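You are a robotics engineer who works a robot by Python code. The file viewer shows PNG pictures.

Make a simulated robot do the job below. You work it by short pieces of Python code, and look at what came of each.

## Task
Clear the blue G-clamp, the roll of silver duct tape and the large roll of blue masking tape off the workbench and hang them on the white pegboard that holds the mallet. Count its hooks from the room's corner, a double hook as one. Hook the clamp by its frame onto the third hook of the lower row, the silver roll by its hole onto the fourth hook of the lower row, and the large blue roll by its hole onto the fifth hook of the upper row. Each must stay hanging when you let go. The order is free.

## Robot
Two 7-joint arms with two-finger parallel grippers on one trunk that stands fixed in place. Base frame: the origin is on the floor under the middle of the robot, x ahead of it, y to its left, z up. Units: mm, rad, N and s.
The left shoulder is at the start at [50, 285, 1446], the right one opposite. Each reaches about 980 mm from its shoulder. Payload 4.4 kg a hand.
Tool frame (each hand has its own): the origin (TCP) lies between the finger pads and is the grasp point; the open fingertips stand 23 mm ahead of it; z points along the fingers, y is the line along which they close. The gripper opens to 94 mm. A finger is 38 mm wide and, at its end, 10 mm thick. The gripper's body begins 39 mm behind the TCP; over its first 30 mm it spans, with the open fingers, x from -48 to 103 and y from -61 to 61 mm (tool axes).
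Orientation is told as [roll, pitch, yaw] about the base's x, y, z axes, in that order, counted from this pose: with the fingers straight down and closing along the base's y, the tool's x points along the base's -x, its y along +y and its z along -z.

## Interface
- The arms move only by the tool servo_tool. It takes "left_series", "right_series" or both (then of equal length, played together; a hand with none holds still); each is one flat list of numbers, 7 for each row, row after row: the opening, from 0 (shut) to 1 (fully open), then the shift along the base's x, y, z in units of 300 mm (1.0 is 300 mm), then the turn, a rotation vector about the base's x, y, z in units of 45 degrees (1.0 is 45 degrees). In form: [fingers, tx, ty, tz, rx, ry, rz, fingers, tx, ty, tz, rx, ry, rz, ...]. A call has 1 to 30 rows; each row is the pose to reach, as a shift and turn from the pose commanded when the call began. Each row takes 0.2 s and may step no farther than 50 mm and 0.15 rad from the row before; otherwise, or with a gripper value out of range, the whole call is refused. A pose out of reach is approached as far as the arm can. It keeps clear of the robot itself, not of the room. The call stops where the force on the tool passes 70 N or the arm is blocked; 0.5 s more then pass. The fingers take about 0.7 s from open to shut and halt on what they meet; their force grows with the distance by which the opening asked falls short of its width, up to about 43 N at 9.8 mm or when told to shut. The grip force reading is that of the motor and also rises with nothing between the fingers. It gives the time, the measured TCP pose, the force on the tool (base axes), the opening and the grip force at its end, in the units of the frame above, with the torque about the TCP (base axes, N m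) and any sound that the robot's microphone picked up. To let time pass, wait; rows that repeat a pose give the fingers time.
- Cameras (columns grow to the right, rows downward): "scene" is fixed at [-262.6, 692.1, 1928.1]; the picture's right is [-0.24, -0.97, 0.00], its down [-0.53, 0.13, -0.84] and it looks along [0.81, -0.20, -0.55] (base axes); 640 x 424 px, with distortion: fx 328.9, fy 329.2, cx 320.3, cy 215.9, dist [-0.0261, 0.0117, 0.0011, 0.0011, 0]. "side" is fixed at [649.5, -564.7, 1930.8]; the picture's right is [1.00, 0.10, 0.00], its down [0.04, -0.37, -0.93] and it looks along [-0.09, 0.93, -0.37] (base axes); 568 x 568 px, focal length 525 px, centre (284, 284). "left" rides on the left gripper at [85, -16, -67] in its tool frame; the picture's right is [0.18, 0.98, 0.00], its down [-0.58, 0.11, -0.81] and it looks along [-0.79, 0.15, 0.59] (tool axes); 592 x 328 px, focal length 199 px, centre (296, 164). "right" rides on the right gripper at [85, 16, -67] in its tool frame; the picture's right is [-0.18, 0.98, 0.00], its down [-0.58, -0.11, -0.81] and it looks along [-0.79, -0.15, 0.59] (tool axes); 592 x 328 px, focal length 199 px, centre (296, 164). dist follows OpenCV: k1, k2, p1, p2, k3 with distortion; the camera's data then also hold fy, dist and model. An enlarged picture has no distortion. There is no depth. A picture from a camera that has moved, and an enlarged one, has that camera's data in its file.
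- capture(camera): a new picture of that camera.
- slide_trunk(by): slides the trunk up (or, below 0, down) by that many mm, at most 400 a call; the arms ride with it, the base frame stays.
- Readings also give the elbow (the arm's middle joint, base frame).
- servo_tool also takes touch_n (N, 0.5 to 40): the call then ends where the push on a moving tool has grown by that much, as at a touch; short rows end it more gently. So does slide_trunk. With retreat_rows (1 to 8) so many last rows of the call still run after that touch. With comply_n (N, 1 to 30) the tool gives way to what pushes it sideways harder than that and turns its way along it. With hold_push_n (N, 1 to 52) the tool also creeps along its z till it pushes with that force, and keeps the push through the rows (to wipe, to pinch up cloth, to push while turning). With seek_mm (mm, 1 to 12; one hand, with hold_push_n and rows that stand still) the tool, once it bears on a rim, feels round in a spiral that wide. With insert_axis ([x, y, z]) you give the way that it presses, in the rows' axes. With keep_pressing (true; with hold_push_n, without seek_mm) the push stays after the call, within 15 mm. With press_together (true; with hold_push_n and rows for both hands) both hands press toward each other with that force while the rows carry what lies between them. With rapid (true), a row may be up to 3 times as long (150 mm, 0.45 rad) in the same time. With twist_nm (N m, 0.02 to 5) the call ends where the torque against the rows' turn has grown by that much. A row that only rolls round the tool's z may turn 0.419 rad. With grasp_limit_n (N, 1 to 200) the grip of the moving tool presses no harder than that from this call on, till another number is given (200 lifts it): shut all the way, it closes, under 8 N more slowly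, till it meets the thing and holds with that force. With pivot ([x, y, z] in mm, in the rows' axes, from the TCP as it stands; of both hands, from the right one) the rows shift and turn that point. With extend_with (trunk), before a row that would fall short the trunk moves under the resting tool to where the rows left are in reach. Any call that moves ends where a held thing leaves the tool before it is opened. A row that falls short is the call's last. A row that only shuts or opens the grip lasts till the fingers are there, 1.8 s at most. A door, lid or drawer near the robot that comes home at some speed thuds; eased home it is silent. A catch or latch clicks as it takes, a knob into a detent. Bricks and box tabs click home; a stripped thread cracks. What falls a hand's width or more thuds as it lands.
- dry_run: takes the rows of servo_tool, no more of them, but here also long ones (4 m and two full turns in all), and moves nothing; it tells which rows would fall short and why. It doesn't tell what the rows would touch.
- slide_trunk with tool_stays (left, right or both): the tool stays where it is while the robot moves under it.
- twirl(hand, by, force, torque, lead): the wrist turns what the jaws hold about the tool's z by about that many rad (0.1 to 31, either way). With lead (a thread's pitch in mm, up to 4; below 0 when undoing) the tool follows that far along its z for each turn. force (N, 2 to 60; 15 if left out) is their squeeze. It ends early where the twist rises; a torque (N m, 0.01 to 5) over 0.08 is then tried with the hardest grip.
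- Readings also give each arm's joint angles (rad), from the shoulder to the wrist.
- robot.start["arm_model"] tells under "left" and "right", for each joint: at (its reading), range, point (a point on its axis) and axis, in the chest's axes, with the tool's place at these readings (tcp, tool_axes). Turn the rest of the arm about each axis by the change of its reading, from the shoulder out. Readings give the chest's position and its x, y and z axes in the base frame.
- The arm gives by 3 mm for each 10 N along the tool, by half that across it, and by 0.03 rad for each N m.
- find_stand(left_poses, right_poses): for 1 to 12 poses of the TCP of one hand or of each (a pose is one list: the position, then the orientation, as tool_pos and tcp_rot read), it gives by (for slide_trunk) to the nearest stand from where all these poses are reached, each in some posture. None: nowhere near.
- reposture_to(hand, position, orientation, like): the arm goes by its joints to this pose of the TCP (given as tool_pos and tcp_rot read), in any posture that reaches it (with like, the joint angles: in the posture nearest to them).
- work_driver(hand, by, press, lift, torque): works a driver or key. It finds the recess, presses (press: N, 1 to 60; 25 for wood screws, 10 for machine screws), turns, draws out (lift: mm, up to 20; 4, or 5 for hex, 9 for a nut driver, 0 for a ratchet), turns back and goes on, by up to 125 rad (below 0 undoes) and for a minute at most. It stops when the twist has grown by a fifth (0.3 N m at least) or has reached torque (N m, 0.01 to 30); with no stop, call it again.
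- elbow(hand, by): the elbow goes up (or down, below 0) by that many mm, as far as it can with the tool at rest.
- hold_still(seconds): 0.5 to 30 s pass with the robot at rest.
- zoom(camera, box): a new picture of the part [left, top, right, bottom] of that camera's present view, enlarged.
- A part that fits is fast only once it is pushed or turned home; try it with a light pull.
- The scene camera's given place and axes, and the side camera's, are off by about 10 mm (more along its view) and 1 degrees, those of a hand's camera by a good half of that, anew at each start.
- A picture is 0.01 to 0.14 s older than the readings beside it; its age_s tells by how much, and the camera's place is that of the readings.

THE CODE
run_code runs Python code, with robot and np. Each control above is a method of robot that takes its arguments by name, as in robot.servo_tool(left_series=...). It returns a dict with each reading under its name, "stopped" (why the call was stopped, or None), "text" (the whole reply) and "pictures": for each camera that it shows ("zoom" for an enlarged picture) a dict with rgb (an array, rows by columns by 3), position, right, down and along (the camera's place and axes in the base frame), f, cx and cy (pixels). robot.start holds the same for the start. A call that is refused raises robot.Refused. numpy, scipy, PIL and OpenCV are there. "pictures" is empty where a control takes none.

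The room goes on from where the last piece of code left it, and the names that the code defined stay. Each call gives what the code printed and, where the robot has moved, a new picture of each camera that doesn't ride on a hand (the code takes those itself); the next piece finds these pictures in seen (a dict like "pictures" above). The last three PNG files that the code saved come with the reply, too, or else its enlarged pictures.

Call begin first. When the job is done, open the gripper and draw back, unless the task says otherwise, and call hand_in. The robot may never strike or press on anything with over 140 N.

Request:
begin()

```text
The code runs in /workdir/runs/start0.
time: 0.0
left_tool_pos: [394.6, 587.3, 1852.8]
left_tcp_rot: [0.0, 0.001, 0.0]
left_contact_force: [-0.2, -0.3, 0.3]
left_moment: [0.01, 0.02, -0.01]
left_gripper_width: 93.9
left_finger_force: 0.0
left_joint angles: [2.733, -0.063, 1.827, 1.038, 0.457, 2.011, 2.056]
left_elbow: [223.8, 282.0, 1828.1]
right_tool_pos: [348.0, 55.8, 1826.0]
right_tcp_rot: [0.0, 0.001, -0.001]
right_contact_force: [0.3, -0.2, 0.3]
right_moment: [0.02, 0.03, 0.03]
right_gripper_width: 94.1
right_finger_force: 0.0
right_joint angles: [2.583, 0.061, -1.482, 1.162, -0.616, 2.011, -1.759]
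right_elbow: [272.6, -290.8, 1802.1]
trunk travel left (down, up): [-525.0, 38.0]
chest position: [0.4, 0.4, 1444.8]
chest axes: [[1.0, 0.0, 0.0], [0.0, 1.0, 0.0], [0.0, 0.0, 1.0]]
at 0 s; pictures: scene, side
```

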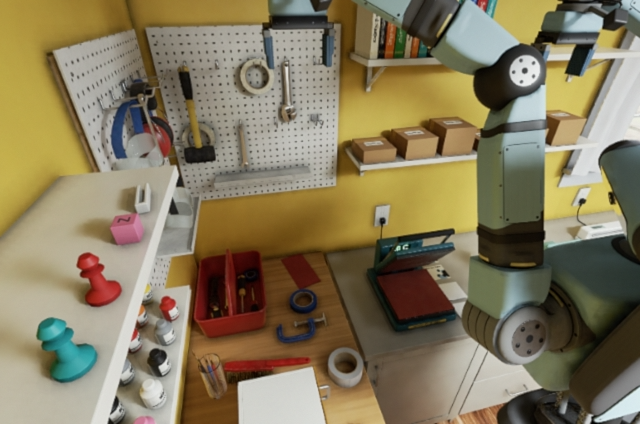

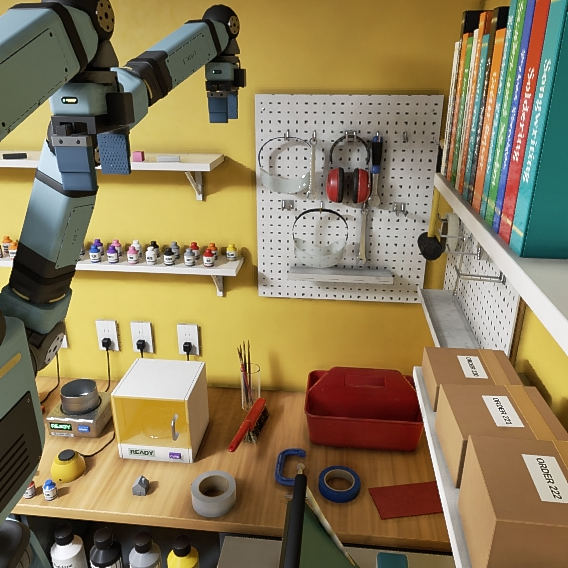

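```python
import json
print(robot.start.keys())
print(json.dumps(robot.start['arm_model'],default=lambda o:np.array(o).tolist()))
for k,p in robot.start['pictures'].items(): print(k,{a:b for a,b in p.items() if a!='rgb'})
from PIL import Image
def save(p,n): Image.fromarray(p['rgb'] if isinstance(p,dict) else p).save(n)
z1=robot.zoom(camera='scene',box=[140,10,350,210])['pictures']['zoom']; save(z1,'z1.png')
z2=robot.zoom(camera='scene',box=[180,240,400,424])['pictures']['zoom']; save(z2,'z2.png')
z3=robot.zoom(camera='side',box=[170,360,450,568])['pictures']['zoom']; save(z3,'z3.png')
for p in (z1,z2,z3): print(p['rgb'].shape,{a:b for a,b in p.items() if a!='rgb'})
```

```text
dict_keys(['stopped', 'text', 'time', 'left_tool_pos', 'left_tcp_rot', 'left_contact_force', 'left_moment', 'left_gripper_width', 'left_finger_force', 'left_joint angles', 'left_elbow', 'right_tool_pos', 'right_tcp_rot', 'right_contact_force', 'right_moment', 'right_gripper_width', 'right_finger_force', 'right_joint angles', 'right_elbow', 'trunk travel left (down, up)', 'chest position', 'chest axes', 'pictures', 'arm_model'])
{"left": {"at": [2.73266, -0.06283, 1.82736, 1.03917, 0.45693, 2.00992, 2.05687], "range": [[-1.15192, 2.96706], [-0.40143, 2.56563], [-2.56563, 2.56563], [0.03491, 2.51327], [-2.86234, 2.86234], [-2.00713, 2.00713], [-3.00197, 3.00197]], "point": [[50.0, 209.4, 0.0], [50.0, 285.0, 0.0], [100.0, 277.1, 115.4], [221.8, 277.9, 383.7], [280.2, 369.5, 454.4], [395.1, 587.1, 570.1], [395.2, 587.1, 515.1]], "axis": [[0.0, -1.0, 0.0], [-0.9175, 0.0, 0.3977], [-0.3969, 0.0628, -0.9157], [-0.8812, 0.2532, 0.3993], [-0.4227, -0.8002, -0.4254], [-0.8842, 0.4671, 0.0], [-0.0001, -0.0002, 1.0]], "slides": [false, false, false, false, false, false, false], "tcp": [395.2, 587.2, 408.1],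 "tool_axes": [[-1.0, 0.0, -0.0001], [0.0, 1.0, 0.0002], [0.0001, 0.0002, -1.0]]}, "right": {"at": [2.58326, 0.06074, -1.48248, 1.16274, -0.61645, 2.00992, -1.75999], "range": [[-1.15192, 2.96706], [-0.40143, 2.56563], [-2.56563, 2.56563], [0.03491, 2.51327], [-2.86234, 2.86234], [-2.00713, 2.00713], [-3.00197, 3.00197]], "point": [[50.0, -209.4, 0.0], [50.0, -285.0, 0.0], [116.6, -292.6, 106.7], [271.2, -290.6, 357.5], [303.1, -185.9, 426.8], [349.5, 55.8, 542.6], [349.5, 55.9, 487.6]], "axis": [[0.0, -1.0, 0.0], [0.8482, 0.0, -0.5297], [0.5288, -0.0606, 0.8466], [-0.8477, -0.088, 0.5231], [0.1706, 0.8886, 0.4259], [-0.9821, 0.1885, 0.0001], [0.0, 0.0008, -1.0]], "slides": [false, false, false, false, false, false, false], "tcp": [349.5, 56.0, 380.6], "tool_axes": [[-1.0, 0.0005, 0.0], [0.0004, 1.0, 0.0008], [0.0, 0.0008, -1.0]]}}
scene {'position': array([-262.6,  692.1, 1928.1]), 'right': array([-0.2408, -0.9706,  0.    ]), 'down': array([-0.5334,  0.1324, -0.8354]), 'along': array([ 0.8108, -0.2012, -0.5496]), 'f': 328.9, 'cx': 320.3, 'cy': 215.9, 'fy': 329.2, 'dist': array([-0.0261,  0.0117,  0.0011,  0.0011,  0.    ]), 'model': 'radial', 'age_s': 0.074}
right {'position': array([ 264.,   72., 1893.]), 'right': array([0.1838, 0.9829, 0.0011]), 'down': array([ 0.5815, -0.1096,  0.8061]), 'along': array([ 0.7925, -0.1476, -0.5917]), 'f': 199.4, 'cx': 296.0, 'cy': 164.0, 'age_s': 0.089}
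left {'position': array([ 310.7,  571.4, 1920.8]), 'right': array([-0.1855,  0.9826,  0.0024]), 'down': array([0.5826, 0.1079, 0.8055]), 'along': array([ 0.7913,  0.1508, -0.5926]), 'f': 199.4, 'cx': 296.0, 'cy': 164.0, 'age_s': 0.062}
side {'position': array([ 649.5, -564.7, 1930.8]), 'right': array([0.9955, 0.0951, 0.    ]), 'down': array([ 0.0351, -0.3676, -0.9293]), 'along': array([-0.0884,  0.9251, -0.3693]), 'f': 525.1, 'cx': 284.0, 'cy': 284.0, 'age_s': 0.064}
(422, 640, 3) {'position': array([-262.6,  692.1, 1928.1]), 'right': array([-0.2408, -0.9706,  0.    ]), 'down': array([-0.5334,  0.1324, -0.8354]), 'along': array([ 0.8108, -0.2012, -0.5496]), 'f': 683.4, 'cx': 479.4, 'cy': 434.6, 'age_s': 0.074}
(422, 640, 3) {'position': array([-262.6,  692.1, 1928.1]), 'right': array([-0.2408, -0.9706,  0.    ]), 'down': array([-0.5334,  0.1324, -0.8354]), 'along': array([ 0.8108, -0.2012, -0.5496]), 'f': 747.2, 'cx': 390.3, 'cy': -54.8, 'age_s': 0.074}
(568, 568, 3) {'position': array([ 649.5, -564.7, 1930.8]), 'right': array([0.9955, 0.0951, 0.    ]), 'down': array([ 0.0351, -0.3676, -0.9293]), 'along': array([-0.0884,  0.9251, -0.3693]), 'f': 1065.2, 'cx': 231.3, 'cy': -8.1, 'age_s': 0.064}
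at 0 s; pictures: z1.png, z2.png, z3.png
```

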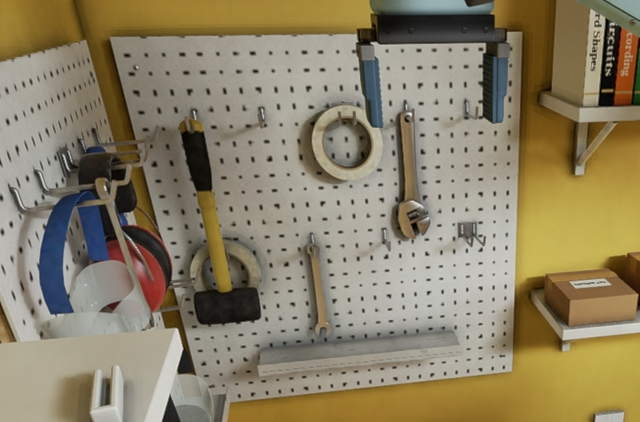

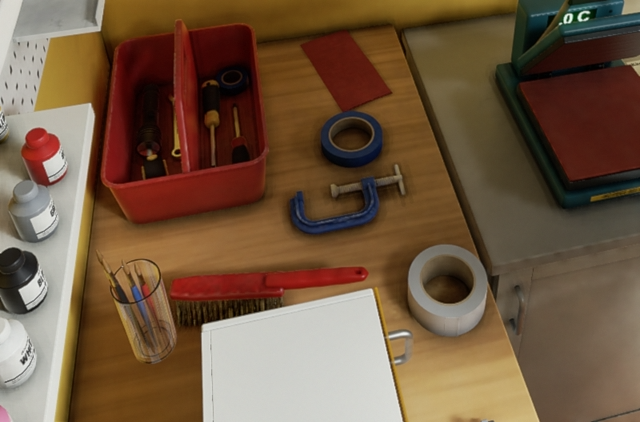

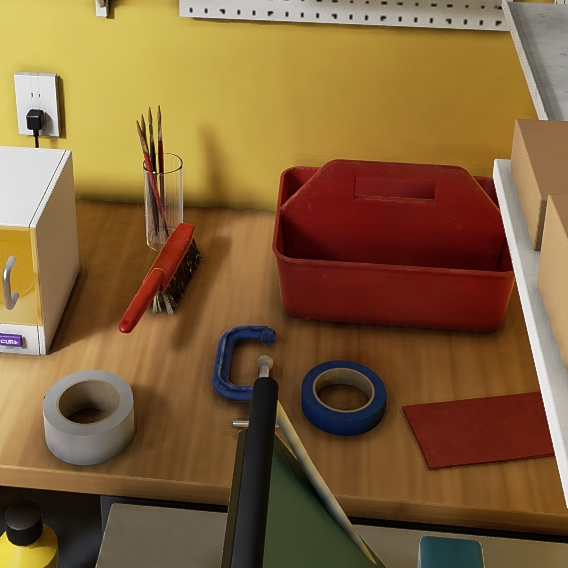

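```python
import cv2
from scipy.spatial.transform import Rotation as Rot
def ray(p,u,v):
    if 'dist' in p and p.get('dist') is not None:
        K=np.array([[p['f'],0,p['cx']],[0,p.get('fy',p['f']),p['cy']],[0,0,1.]])
        x,y=cv2.undistortPoints(np.array([[[u,v]]],float),K,np.array(p['dist'],float))[0,0]
    else:
        x=(u-p['cx'])/p['f']; y=(v-p['cy'])/p['f']
    d=x*np.array(p['right'])+y*np.array(p['down'])+np.array(p['along'])
    return np.array(p['position'],float),d/np.linalg.norm(d)
def tri(*obs):
    A=np.zeros((3,3));b=np.zeros(3);rs=[ray(*o) for o in obs]
    for o,d in rs:
        M=np.eye(3)-np.outer(d,d);A+=M;b+=M@o
    X=np.linalg.solve(A,b)
    return X.round(1),[round(float(np.linalg.norm(np.cross(X-o,d))),1) for o,d in rs]
def onplane(p,u,v,ax,val):
    o,d=ray(p,u,v); return (o+d*(val-o[ax])/d[ax]).round(1)
def proj(p,X):
    q=np.array(X,float)-p['position']; z=q@p['along']
    return np.array([p['cx']+p['f']*(q@p['right'])/z,p['cy']+p['f']*(q@p['down'])/z])
def big(p,n,s=2,box=None):
    im=Image.fromarray(p['rgb'])
    if box: im=im.crop(box)
    im.resize((int(im.width*s),int(im.height*s)),Image.LANCZOS).save(n)
print('blue',tri((z2,351,131),(z3,343,390)))
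print('silver',tri((z2,447,275),(z3,88,398)))
print('paper corner',tri((z2,343,111),(z3,403,406)),tri((z2,391,93),(z3,429,469)))
print('brush',tri((z2,366,274),(z3,123,329)))
L0=robot.capture(camera='left')['pictures']['left'];R0=robot.capture(camera='right')['pictures']['right']
big(L0,'l.png');big(R0,'r.png')
```

```text
blue (array([678.3, 542.6, 919.2]), [17.3, 17.3])
silver (array([352.1, 469.2, 945.8]), [19.2, 19.2])
paper corner (array([756.4, 544.3, 895.1]), [19.8, 19.8]) (array([782.7, 443.7, 892.7]), [19.5, 19.5])
brush (array([375. , 584.1, 959.7]), [20.7, 20.7])
at 0 s; pictures: l.png, r.png
```

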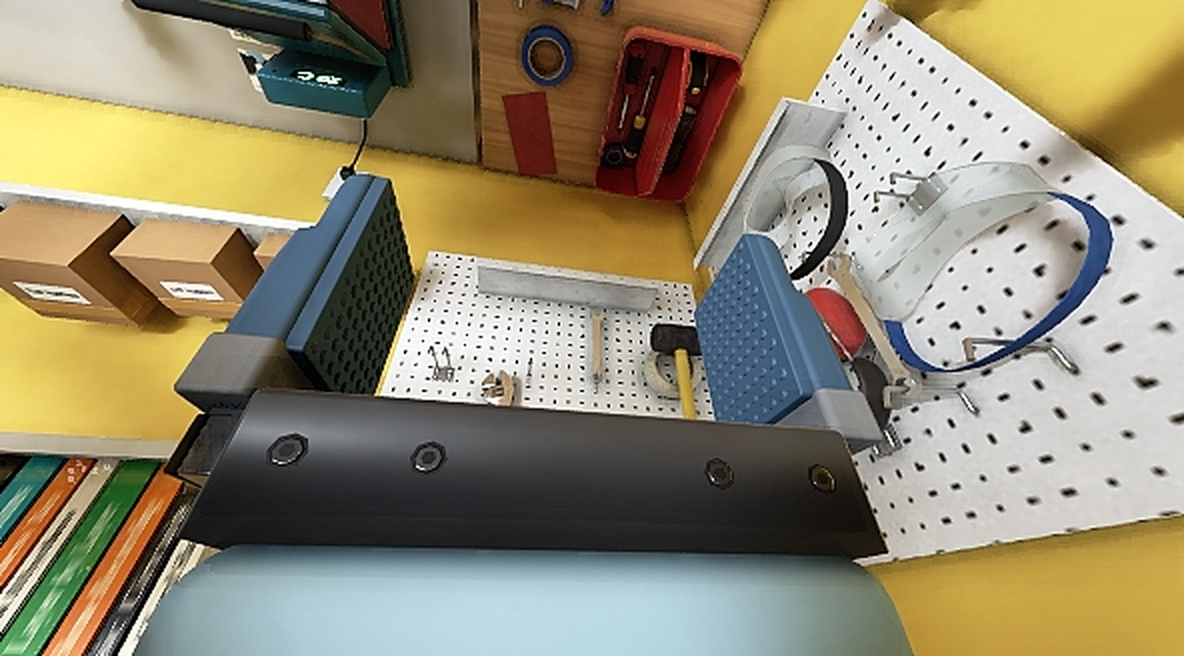

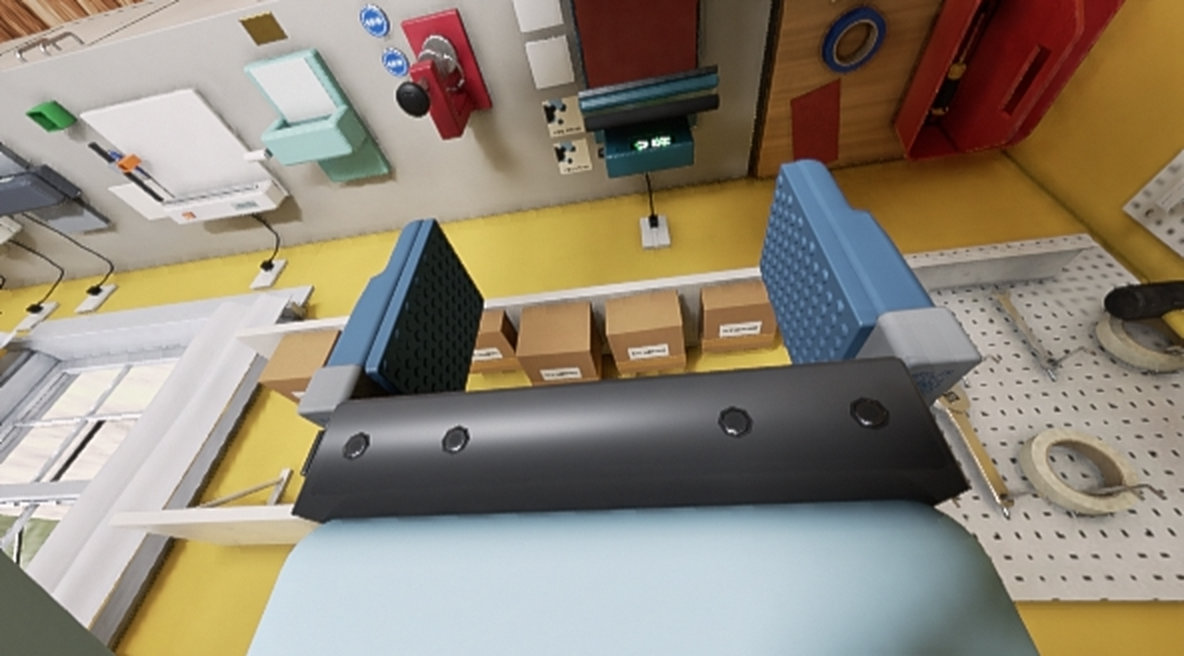

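```python
z4=robot.zoom(camera='scene',box=[255,20,345,150])['pictures']['zoom']; save(z4,'z4.png')
z5=robot.zoom(camera='side',box=[400,160,540,330])['pictures']['zoom']; save(z5,'z5.png')
z6=robot.zoom(camera='left',box=[180,110,370,215])['pictures']['zoom']; save(z6,'z6.png')
print('double',tri((z1,468,229),(L0,441/2,376/2)))
print('spanner hook',tri((z1,312,240),(L0,597/2,378/2),(R0,1052/2,372/2)))
print('board BR',tri((z1,512,371),(L0,430/2,252/2)))
print('blue',tri((z2,351,131),(L0,546/2,55/2),(R0,855/2,38/2)),tri((L0,546/2,55/2),(R0,855/2,38/2)))
```

```text
double (array([1041.3,  399.8, 1530.1]), [8.1, 8.1])
spanner hook (array([ 942.8,  695.2, 1565.1]), [6.3, 6.7, 8.6])
board BR (array([1027. ,  306.9, 1211.5]), [9.1, 9.1])
blue (array([664.4, 541. , 925.5]), [10.4, 6.1, 7.3]) (array([662.3, 540.5, 942.9]), [2.0, 2.0])
at 0 s; pictures: z4.png, z5.png, z6.png
```

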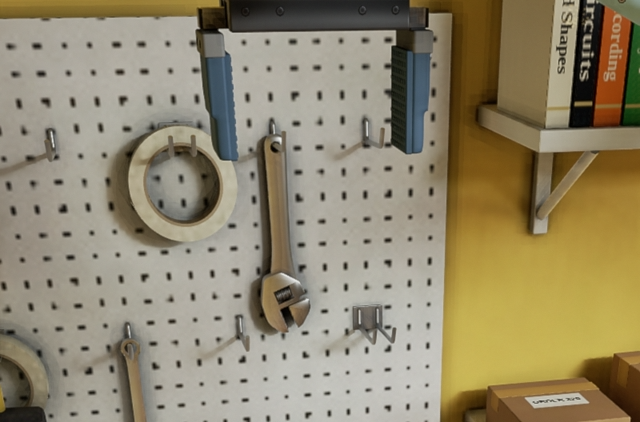

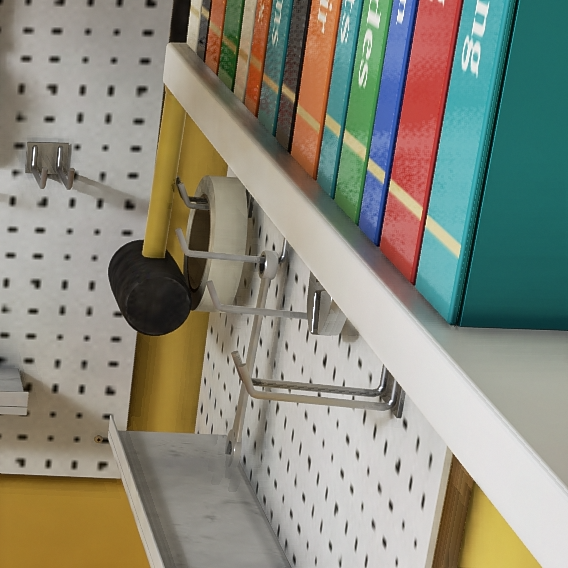

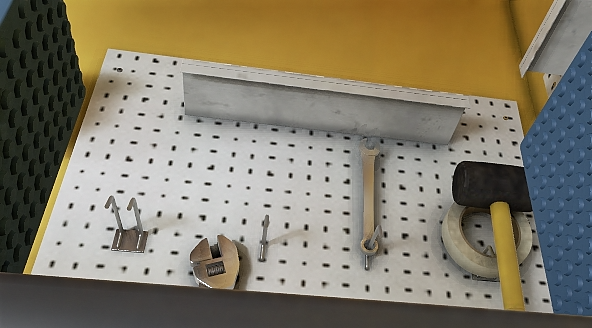

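```python
RD=np.diag([-1.,1,-1])
def rpy2R(r): return Rot.from_euler('xyz',r).as_matrix()@RD
def R2rpy(R): return Rot.from_matrix(R@RD.T).as_euler('xyz')
def Rd(r=0,p=0,y=0): return rpy2R(np.radians([r,p,y]))
S=dict(robot.start)
GR={'left':1.0,'right':1.0}
def upd(r):
    for k,v in r.items():
        if k not in('pictures',): S[k]=v
    return r
def pose(h='left'): return np.array(S[h+'_tool_pos'],float),rpy2R(S[h+'_tcp_rot'])
def rep(h='left'):
    print('t',S['time'],'stop',S['stopped'],'pos',S[h+'_tool_pos'],'rpy',np.degrees(S[h+'_tcp_rot']).round(1),'F',S[h+'_contact_force'],'M',S[h+'_moment'],'w',S[h+'_gripper_width'],'gf',S[h+'_finger_force'],'\n   q',S[h+'_joint angles'],'elb',S[h+'_elbow'],'chest',S['chest position'])
def mkrows(h,P,R,g=None,step=30,astep=0.1,hold=0):
    p0,R0_=pose(h)
    P=p0 if P is None else np.array(P,float); R=R0_ if R is None else R
    g=GR[h] if g is None else g
    d=P-p0; rv=Rot.from_matrix(R@R0_.T).as_rotvec()
    n=max(1,int(np.ceil(max(np.linalg.norm(d)/step,np.linalg.norm(rv)/astep))))
    rows=[[g,*(d*i/n/300),*(rv*i/n/(np.pi/4))] for i in range(1,n+1)]
    rows+= [rows[-1]]*hold
    return rows
def flat(rows): return [float(x) for r in rows for x in r]
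def dry(P,R=None,h='left',**k):
    rows=mkrows(h,P,R,step=50,astep=0.15)
    if len(rows)>30: rows=mkrows(h,P,R,step=100,astep=0.3)
    r=robot.dry_run(**{h+'_series':flat(rows)}); print(r['text']); return r
def move(P=None,R=None,h='left',g=None,step=30,astep=0.1,quiet=False,**k):
    if g is not None: GR[h]=g
    p0,R0_=pose(h)
    P=p0 if P is None else np.array(P,float); R=R0_ if R is None else R
    while True:
        rows=mkrows(h,P,R,step=step,astep=astep)
        last=len(rows)<=30
        r=upd(robot.servo_tool(**{h+'_series':flat(rows[:30])},**k))
        if last or r['stopped']: break
    if not quiet: rep(h)
    return r
def grip(g,h='left',n=2,**k):
    GR[h]=g
    r=upd(robot.servo_tool(**{h+'_series':flat([[g,0,0,0,0,0,0]]*n)},**k)); rep(h); return r
def cap(c='left'): return robot.capture(camera=c)['pictures'][c]
def zoom(c,box): return robot.zoom(camera=c,box=[int(b) for b in box])['pictures']['zoom']
AM=robot.start['arm_model']
def fk(q,h='left',chest=None):
    m=AM[h]; chest=np.array(S['chest position'] if chest is None else chest,float)
    R=np.eye(3);t=np.zeros(3);pts=[]
    for i in range(7):
        a=np.array(m['axis'][i],float);a/=np.linalg.norm(a);p=np.array(m['point'][i],float)
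        pts.append(R@p+t+chest)
        Ri=Rot.from_rotvec(a*(q[i]-m['at'][i])).as_matrix()
        t=R@(p-Ri@p)+t;R=R@Ri
    return R@np.array(m['tcp'])+t+chest,R@np.array(m['tool_axes']).T,np.array(pts)
print(fk(S['left_joint angles']))
dry([560,560,1600],Rd(0,-55,0))
```

```text
(array([ 395.43723555,  587.30254389, 1853.4853568 ]), array([[-9.99999347e-01,  1.10468917e-03,  3.10165970e-04],
       [ 1.10483821e-03,  9.99999261e-01,  5.45397501e-04],
       [-3.09563245e-04,  5.45739829e-04, -9.99999828e-01]]), array([[  50.4       ,  209.8       , 1444.8       ],
       [  50.4       ,  285.4       , 1444.8       ],
       [ 100.36022669,  277.47861985, 1560.21575926],
       [ 222.06271931,  278.23035084, 1828.56014282],
       [ 280.43485932,  369.72425453, 1899.42034928],
       [ 395.30310441,  587.14659991, 2015.48528799],
       [ 395.41466096,  587.16557458, 1960.48531349]]))
every row is in reach
at 0 s; pictures: scene, side
```

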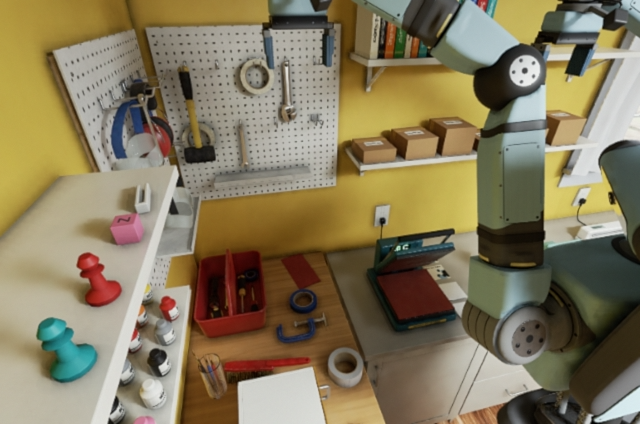

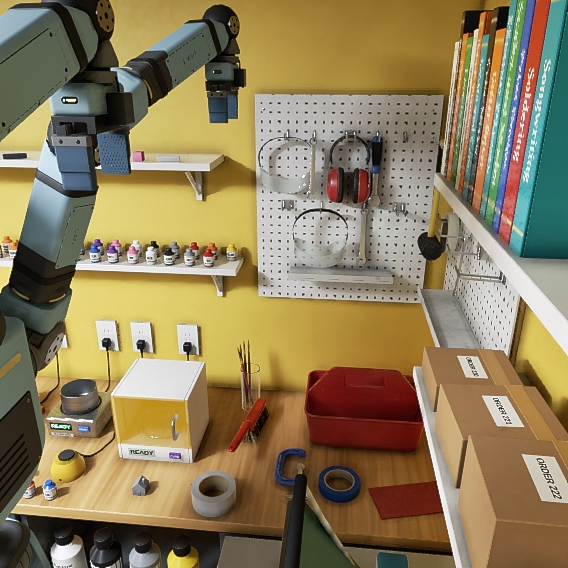

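```python
sc=robot.start['pictures']['scene'];sd=robot.start['pictures']['side']
print('top shelf front corner',tri((sc,176,166),(sd,213,161)))
print('low shelf front corner',tri((sc,190,286),(sd,236,268)))
print('book shelf corner',tri((sc,368,61),(sd,436,175)))
print('box shelf corner',tri((sc,360,168),(sd,414,367)))
print('cure box',tri((sc,313,367),(sd,185,400)))
move([560,540,1650],Rd(0,-60,0))
A1=cap();big(A1,'l.png')
```

```text
top shelf front corner (array([ 321.8,  816.4, 1702.2]), [19.9, 19.9])
low shelf front corner (array([ 357.3,  864.3, 1386.3]), [22.1, 22.1])
book shelf corner (array([ 804.7,  273.4, 1777.9]), [9.3, 9.3])
box shelf corner (array([ 797.3,  286. , 1419.6]), [18.5, 18.5])
cure box (array([ 255.5,  596.9, 1109.1]), [18.0, 18.0])
t 3.5 stop None pos [562.8, 541.2, 1652.3] rpy [ -0.1 -60.    0.2] F [-0.7, 0.4, -0.3] M [0.0, 0.02, 0.0] w 93.9 gf 0.0 
   q [2.754, -0.222, 2.182, 1.82, 1.578, 0.979, 1.583] elb [217.2, 207.8, 1825.9] chest [0.1, 0.5, 1444.9]
at 3 s; pictures: scene, side, l.png
```

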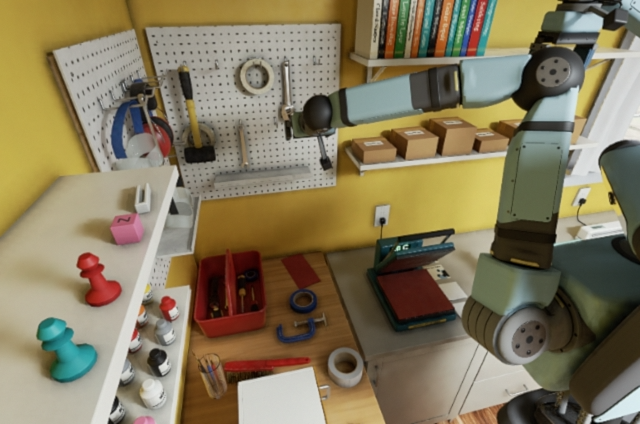

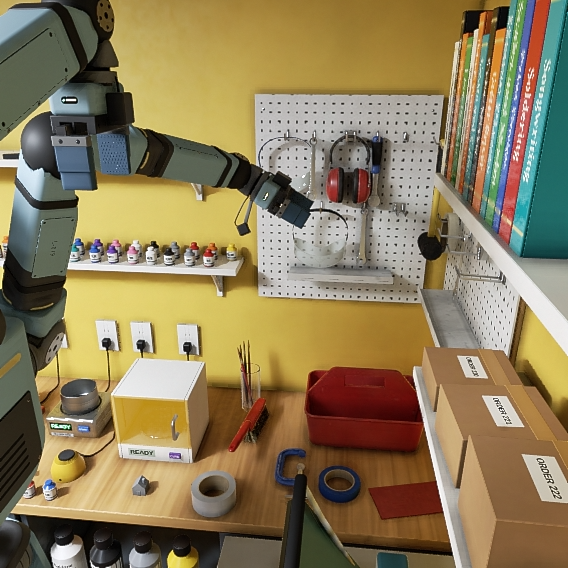

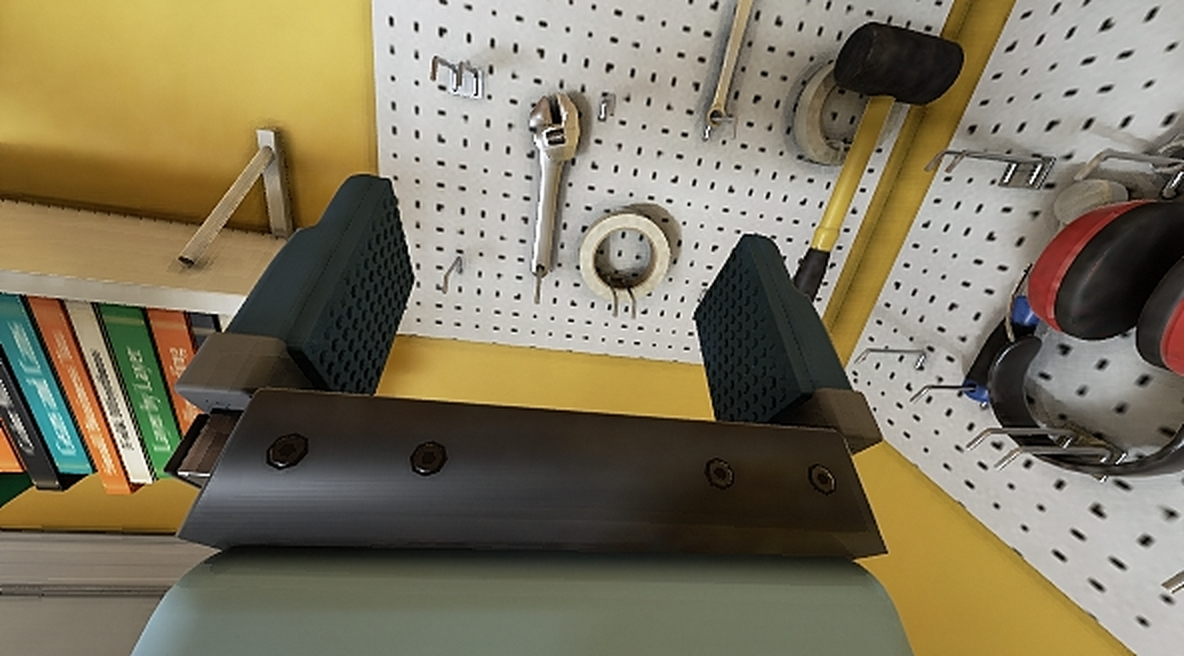

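```python
from scipy.optimize import least_squares
def ik(P,R,q0,h='left',chest=None,w=0.5,elb=None):
    rg=np.array(AM[h]['range']);lo=rg[:,0]+0.03;hi=rg[:,1]-0.03
    q0=np.clip(q0,lo+1e-3,hi-1e-3)
    def f(q):
        p,Rr,pts=fk(q,h,chest)
        return np.r_[p-P,300*Rot.from_matrix(Rr@R.T).as_rotvec(),w*(q-q0)]
    s=least_squares(f,q0,bounds=(lo,hi))
    return s.x.round(3),round(float(np.linalg.norm(f(s.x)[:6])),1),fk(s.x,h,chest)[2][3].round()
np.set_printoptions(suppress=True,precision=3,linewidth=160)
P,R=pose()
for q0 in ([1.0,0.5,0,1.8,0,0,0],[1.2,0.8,0.5,1.8,0,0.8,0],[1.5,1,1,1.8,1,1,1],[2,0.8,1.5,1.8,1,1,1.5],[1.0,0.5,0,1.8,0,-1,0],[1.0,0.5,0,1.8,2.5,-1,2.5]):
    print(ik(P,R,np.array(q0,float)))
print('bench')
for q0 in ([1.0,0.5,0,1.8,0,0,0],[1.2,0.8,0.5,1.8,0,0.8,0],[1.5,1,1,1.8,1,1,1]):
    print(ik(np.array([660,540,930.]),Rd(),np.array(q0,float)),ik(np.array([350,470,950.]),Rd(),np.array(q0,float)))
```

```text
(array([ 1.167,  0.928, -0.073,  1.817,  0.958, -1.777,  0.247]), 0.0, array([ 291.,  621., 1364.]))
(array([ 1.213,  1.083, -0.242,  1.817,  1.09 , -1.637,  0.333]), 0.0, array([ 245.,  654., 1392.]))
(array([ 2.088, -0.371,  1.409,  1.818,  2.058,  1.645,  1.756]), 0.0, array([ 395.,  151., 1645.]))
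(array([ 2.602, -0.305,  1.999,  1.818,  1.699,  1.155,  1.601]), 0.0, array([ 266.,  177., 1789.]))
(array([ 1.178,  0.67 ,  0.134,  1.817,  0.7  , -1.977,  0.055]), 0.0, array([ 360.,  548., 1338.]))
(array([ 1.351,  1.227, -0.497,  1.817,  1.209, -1.489,  0.399]), 0.0, array([ 201.,  678., 1429.]))
bench
(array([ 0.558,  0.422, -0.068,  0.94 ,  0.393, -1.522, -0.192]), 0.0, array([ 270.,  456., 1130.])) (array([-0.081,  1.214, -0.602,  1.977,  0.916, -1.149,  0.65 ]), 0.0, array([  54.,  675., 1287.]))
(array([ 1.291, -0.043,  2.113,  0.941,  1.479,  0.963,  2.195]), 0.0, array([ 451.,  284., 1319.])) (array([ 1.499, -0.199,  2.474,  1.977,  2.128,  0.796,  1.097]), 0.0, array([ 462.,  215., 1399.]))
(array([ 1.226, -0.076,  1.961,  0.941,  1.626,  1.039,  2.194]), 0.0, array([ 443.,  272., 1296.])) (array([ 1.415, -0.292,  2.366,  1.977,  2.146,  0.904,  1.189]), 0.0, array([ 449.,  178., 1368.]))
at 3 s; pictures: none, as the robot has not moved
```

```python
q0=np.array(S['left_joint angles']);
Pt=np.array([600,500,1600.]);Rt=Rd(0,-70,0)
q1,e,el=ik(Pt,Rt,np.array([1.1,0.7,0,1.8,0.8,-1.7,0.2]));print(q1,e,el)
for s in np.linspace(0,1,9):
    p,R_,pts=fk(q0+(q1-q0)*s);print(round(s,2),p.round(),pts[3].round(),pts[5].round())
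```

```text
[ 0.962  0.731  0.056  1.935  0.719 -1.621  0.2  ] 0.0 [ 317.  567. 1283.]
0.0 [ 563.  540. 1651.] [ 217.  209. 1823.] [ 423.  540. 1732.]
0.12 [ 468.  721. 1566.] [ 297.  261. 1785.] [ 378.  636. 1670.]
0.25 [ 313.  839. 1554.] [ 362.  312. 1725.] [ 311.  700. 1637.]
0.38 [ 174.  872. 1633.] [ 409.  362. 1650.] [ 246.  727. 1641.]
0.5 [ 123.  827. 1765.] [ 433.  409. 1567.] [ 207.  720. 1677.]
0.62 [ 191.  732. 1876.] [ 434.  453. 1482.] [ 213.  684. 1723.]
0.75 [ 343.  626. 1893.] [ 413.  494. 1403.] [ 267.  628. 1751.]
0.88 [ 505.  543. 1791.] [ 373.  532. 1335.] [ 355.  563. 1734.]
1.0 [ 600.  500. 1600.] [ 317.  567. 1283.] [ 448.  500. 1656.]
at 3 s; pictures: none, as the robot has not moved
```

```python
W0=fk(q0)[2][5];W1=fk(q1)[2][5]
way=[q0]
N=4
for i in range(1,N):
    s=i/N; qi=q0+(q1-q0)*s; Wt=W0+(W1-W0)*s+np.array([50,-60,-20])*np.sin(np.pi*s)
    def f(x):
        q=np.r_[x,qi[4:]];return np.r_[fk(q)[2][5]-Wt,10*(x-qi[:4])]
    rg=np.array(AM['left']['range'])
    x=least_squares(f,qi[:4],bounds=(rg[:4,0]+.05,rg[:4,1]-.05)).x
    way.append(np.r_[x,qi[4:]])
way.append(q1)
for a,b in zip(way[:-1],way[1:]):
    print(b.round(2))
    for s in (0.5,1):
        p,R_,pts=fk(a+(b-a)*s);print('   ',p.round(),pts[3].round(),pts[5].round())
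```

```text
[ 2.62 -0.35  2.18  1.85  1.36  0.33  1.24]
    [ 567.  568. 1625.] [ 239.  182. 1806.] [ 444.  514. 1717.]
    [ 564.  590. 1621.] [ 258.  156. 1787.] [ 465.  488. 1699.]
[ 1.47 -0.35  0.84  1.86  1.15 -0.32  0.89]
    [ 443.  718. 1685.] [ 406.  160. 1630.] [ 437.  557. 1672.]
    [ 506.  547. 1809.] [ 449.  155. 1417.] [ 485.  460. 1674.]
[ 1.1   0.19  0.32  1.89  0.93 -0.97  0.55]
    [ 522.  486. 1830.] [ 457.  262. 1343.] [ 468.  482. 1677.]
    [ 592.  410. 1759.] [ 426.  370. 1276.] [ 477.  468. 1661.]
[ 0.96  0.73  0.06  1.94  0.72 -1.62  0.2 ]
    [ 611.  437. 1684.] [ 382.  475. 1269.] [ 459.  487. 1662.]
    [ 600.  500. 1600.] [ 317.  567. 1283.] [ 448.  500. 1656.]
at 3 s; pictures: none, as the robot has not moved
```

```python
dry([430,-230,1700],None,h='right')
move([430,-230,1700],None,h='right')
def repost(q,h='left'):
    p,R_,_=fk(q,h)
    r=upd(robot.reposture_to(hand=h,position=p.tolist(),orientation=R2rpy(R_).tolist(),like=list(map(float,q))));rep(h);return r
for q in way[1:]:
    r=repost(q)
    if r['stopped'] or np.abs(np.array(S['left_joint angles'])-q).max()>0.6: break
A2=cap();big(A2,'l.png')
```

```text
every row is in reach
t 6.8 stop None pos [432.3, -231.3, 1696.3] rpy [ 0.   0.1 -0.1] F [-0.9, -0.5, 0.2] M [-0.01, 0.0, 0.0] w 94.1 gf 0.0 
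   q [2.494, 0.731, -1.705, 1.721, -0.796, 1.932, -2.053] elb [250.7, -551.4, 1704.5] chest [0.3, 0.7, 1444.9]
Traceback (most recent call last):
  File "code9", line 8, in <module>
    r=repost(q)
  File "code9", line 6, in repost
    r=upd(robot.reposture_to(hand=h,position=p.tolist(),orientation=R2rpy(R_).tolist(),like=list(map(float,q))));rep(h);return r
          ~~~~~~~~~~~~~~~~~~^^^^^^^^^^^^^^^^^^^^^^^^^^^^^^^^^^^^^^^^^^^^^^^^^^^^^^^^^^^^^^^^^^^^^^^^^^^^^^^^^^^
Refused: it found no way there; nothing moved
at 7 s; pictures: scene, side
```

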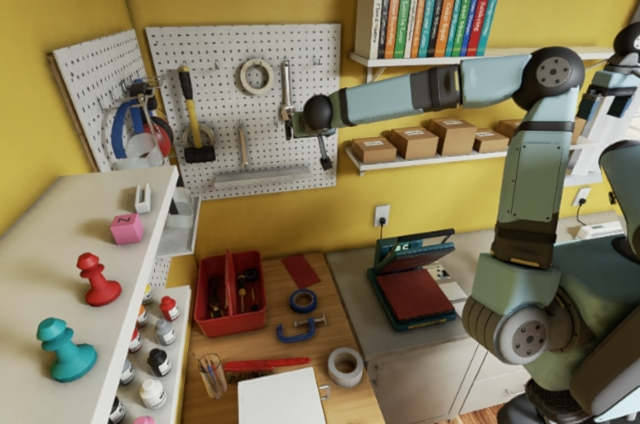

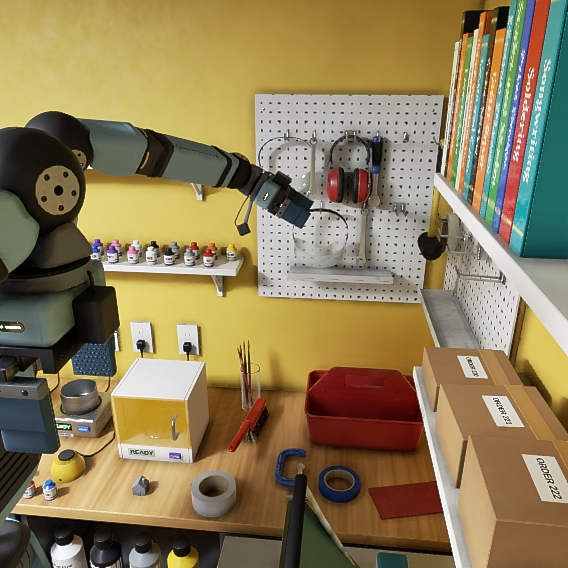

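```python
rg=np.array(AM['left']['range'])
def arm4(Wt,q2,qi):
    def f(x):
        q=np.r_[x[0],q2,x[1],x[2],0,0,0];return fk(q)[2][5]-Wt
    x=least_squares(f,qi[[0,2,3]]).x
    return np.r_[x[0],q2,x[1],x[2]]
Wm=np.array([480,440,1680.])
qq=q0.copy()
for q2 in (-0.2,0,0.2,0.4,0.6,0.8,1.0,1.1):
    qq[:4]=arm4(Wm,q2,qq);print(qq[:4].round(2),fk(qq)[2][3].round(),fk(qq)[2][5].round())
qq=q1.copy()
for q2 in (0.73,0.9,1.0,1.1):
    qq[:4]=arm4(Wm,q2,qq);print(qq[:4].round(2),fk(qq)[2][3].round(),fk(qq)[2][5].round())
```

```text
[ 2.84 -0.2   2.57  1.89] [ 189.  213. 1835.] [ 480.  440. 1680.]
[2.95 0.   2.75 1.89] [ 150.  293. 1853.] [ 480.  440. 1680.]
[3.01 0.2  2.91 1.89] [ 123.  374. 1850.] [ 480.  440. 1680.]
[3.04 0.4  3.06 1.89] [ 108.  451. 1827.] [ 480.  440. 1680.]
[3.05 0.6  3.21 1.89] [ 103.  522. 1789.] [ 480.  440. 1680.]
[3.   0.8  3.4  1.89] [ 110.  584. 1736.] [ 480.  440. 1680.]
[2.87 1.   3.67 1.89] [ 130.  634. 1667.] [ 480.  440. 1680.]
[2.72 1.1  3.89 1.89] [ 146.  654. 1624.] [ 480.  440. 1680.]
[ 1.12  0.73 -0.18  1.89] [ 342.  563. 1325.] [ 480.  440. 1680.]
[ 1.19  0.9  -0.37  1.89] [ 305.  610. 1363.] [ 480.  440. 1680.]
[ 1.27  1.   -0.53  1.89] [ 280.  634. 1392.] [ 480.  440. 1680.]
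[ 1.42  1.1  -0.75  1.89] [ 253.  654. 1429.] [ 480.  440. 1680.]
at 7 s; pictures: none, as the robot has not moved
```

```python
dry([560,500,1550],Rd(0,-60,0))
move([560,500,1550],Rd(0,-60,0))
A2=cap();big(A2,'l.png')
q1,e,el=ik(np.array([580,480,1520.]),Rd(0,-60,0),np.array([0.9,0.5,0,1.8,0.6,-1.6,0.2]));print(q1,e,el)
try: repost(q1)
except robot.Refused as ex: print(ex)
```

```text
every row is in reach
t 8.6 stop None pos [561.6, 497.3, 1550.3] rpy [ -0.1 -60.    0.1] F [-0.8, -0.6, 1.0] M [-0.03, -0.01, -0.02] w 93.9 gf 0.0 
   q [2.688, -0.272, 2.281, 2.032, 1.854, 0.929, 1.314] elb [240.0, 188.3, 1806.8] chest [0.8, 0.4, 1444.9]
[ 0.808  0.643  0.135  2.045  0.673 -1.788  0.183] 0.0 [ 306.  539. 1228.]
it found no way there; nothing moved
at 9 s; pictures: scene, side, l.png
```

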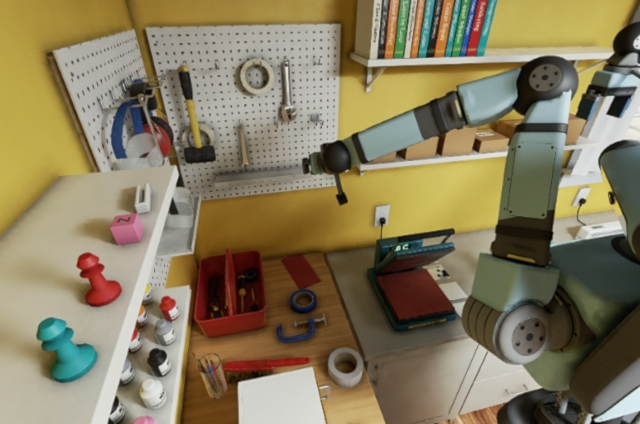

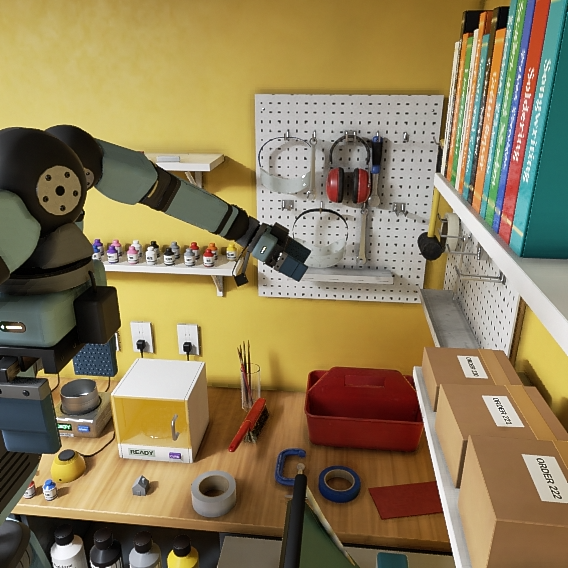

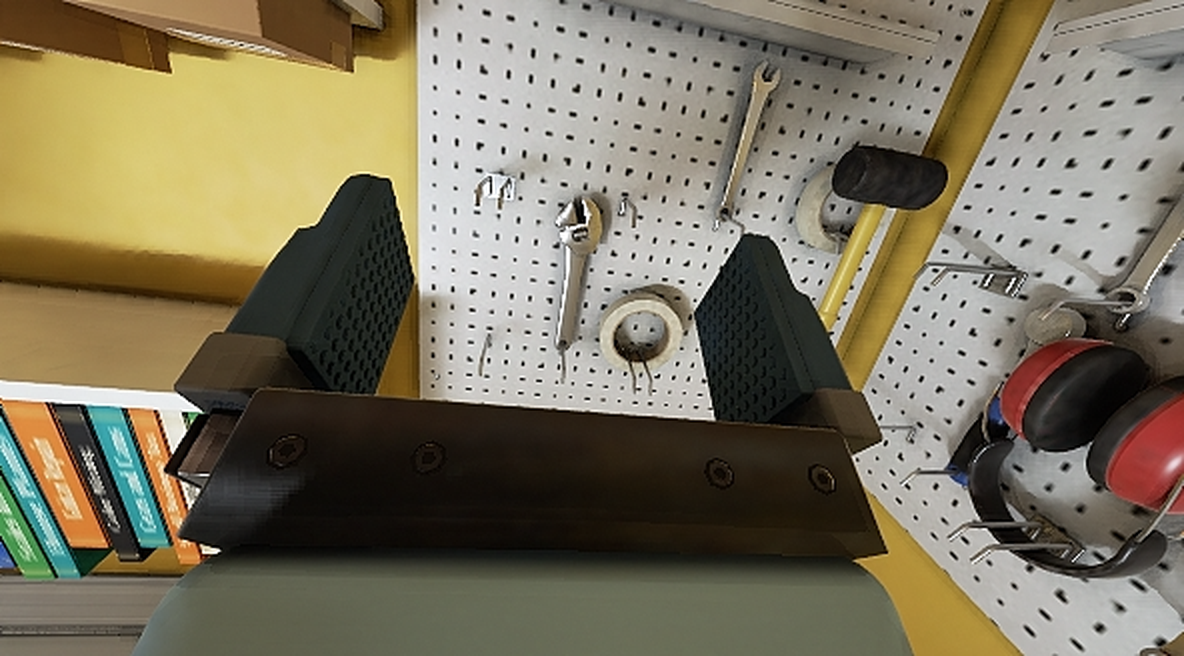

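```python
h2=lambda p,u,v:(p,u/2-0.25,v/2-0.25)
print('U5 top',tri(h2(A1,460,258),h2(A2,489,334)))
print('U5 tip',tri(h2(A1,445,293),h2(A2,481,376)))
print('L3 base',tri(h2(A1,608,96),h2(A2,625,197),h2(L0,530,370)))
print('L4 plate',tri(h2(A1,464,96),h2(A2,498,201),h2(L0,441,380)))
print('L4 tip',tri(h2(A1,433,80),h2(A2,476,207),h2(L0,431,347)))
print('L2 top',tri(h2(A1,708,137),h2(A2,717,229),h2(L0,597,386)))
print('left board double tip',tri(h2(A1,927,169),h2(A2,916,279)))
print('spanner bottom', tri(h2(A2,768,65),h2(L0,598,313)))
```

```text
U5 top (array([ 970.9,  424.5, 1755.4]), [0.1, 0.1])
U5 tip (array([ 886.8,  427.1, 1772.4]), [1.0, 1.0])
L3 base (array([ 956.7,  576.1, 1548.6]), [1.6, 2.1, 1.6])
L4 plate (array([ 969. ,  424.4, 1576.4]), [1.3, 0.8, 0.6])
L4 tip (array([ 869.5,  417.6, 1573.6]), [1.6, 2.1, 2.4])
L2 top (array([ 959.3,  700.7, 1568.7]), [2.0, 1.4, 2.8])
left board double tip (array([ 832.8,  871.9, 1572.2]), [1.2, 1.2])
spanner bottom (array([ 968.1,  708.5, 1385.7]), [0.3, 0.3])
at 9 s; pictures: none, as the robot has not moved
```

```python
HK={'U5':np.array([925,425,1750.]),'L3':np.array([925,576,1555.]),'L4':np.array([920,424,1560.])}
V={}
def zat(X,full,half=40,c='left'):
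    u,v=proj(full,X);H,W=full['rgb'].shape[:2]
    hw=half*W/H
    u=np.clip(u,hw,W-hw);v=np.clip(v,half,H-half)
    return zoom(c,[u-hw,v-half,u+hw,v+half])
def look(name,keys=('U5','L3','L4'),half=34):
    f=cap();d={'full':f,'pose':pose()}
    for k in keys: d[k]=zat(HK[k],f,half)
    V[name]=d;return d
def sheet(ps,n,cols=2):
    ims=[p['rgb'] for p in ps]
    while len(ims)%cols: ims.append(np.zeros_like(ims[0]))
    Image.fromarray(np.vstack([np.hstack(ims[i:i+cols]) for i in range(0,len(ims),cols)])).save(n)
move([760,500,1600],Rd(0,-58,0));d=look('v1');sheet([d['full'],d['U5'],d['L3'],d['L4']],'a.png')
move([760,620,1640],Rd(0,-55,-25));d=look('v2');sheet([d['full'],d['U5'],d['L3'],d['L4']],'b.png')
move([760,520,1770],Rd(0,-35,0));d=look('v3');sheet([d['full'],d['U5'],d['L3'],d['L4']],'c.png')
```

```text
t 11.2 stop None pos [756.9, 504.2, 1597.4] rpy [  0.2 -58.2  -0.4] F [-0.2, 0.4, -0.2] M [0.03, 0.01, 0.0] w 93.9 gf 0.2 
   q [2.417, -0.169, 2.285, 1.391, 1.634, 0.815, 1.827] elb [336.3, 231.1, 1751.9] chest [0.1, 0.3, 1444.6]
t 13.4 stop None pos [759.5, 617.4, 1640.9] rpy [ -0.1 -54.8 -25. ] F [1.1, -1.0, 0.8] M [0.02, -0.01, 0.01] w 93.9 gf 0.0 
   q [2.306, 0.213, 2.208, 0.85, 1.466, 1.323, 1.772] elb [360.3, 388.3, 1708.4] chest [0.3, -0.1, 1445.2]
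t 15.9 stop None pos [757.6, 517.5, 1771.5] rpy [  0.5 -35.4  -0.1] F [-0.8, -0.5, 0.2] M [-0.01, 0.01, 0.03] w 93.9 gf 0.2 
   q [2.302, 0.047, 1.916, 0.541, 1.203, 1.491, 2.587] elb [368.1, 323.2, 1721.1] chest [0.3, 0.4, 1445.2]
at 16 s; pictures: scene, side, a.png, b.png, c.png
```

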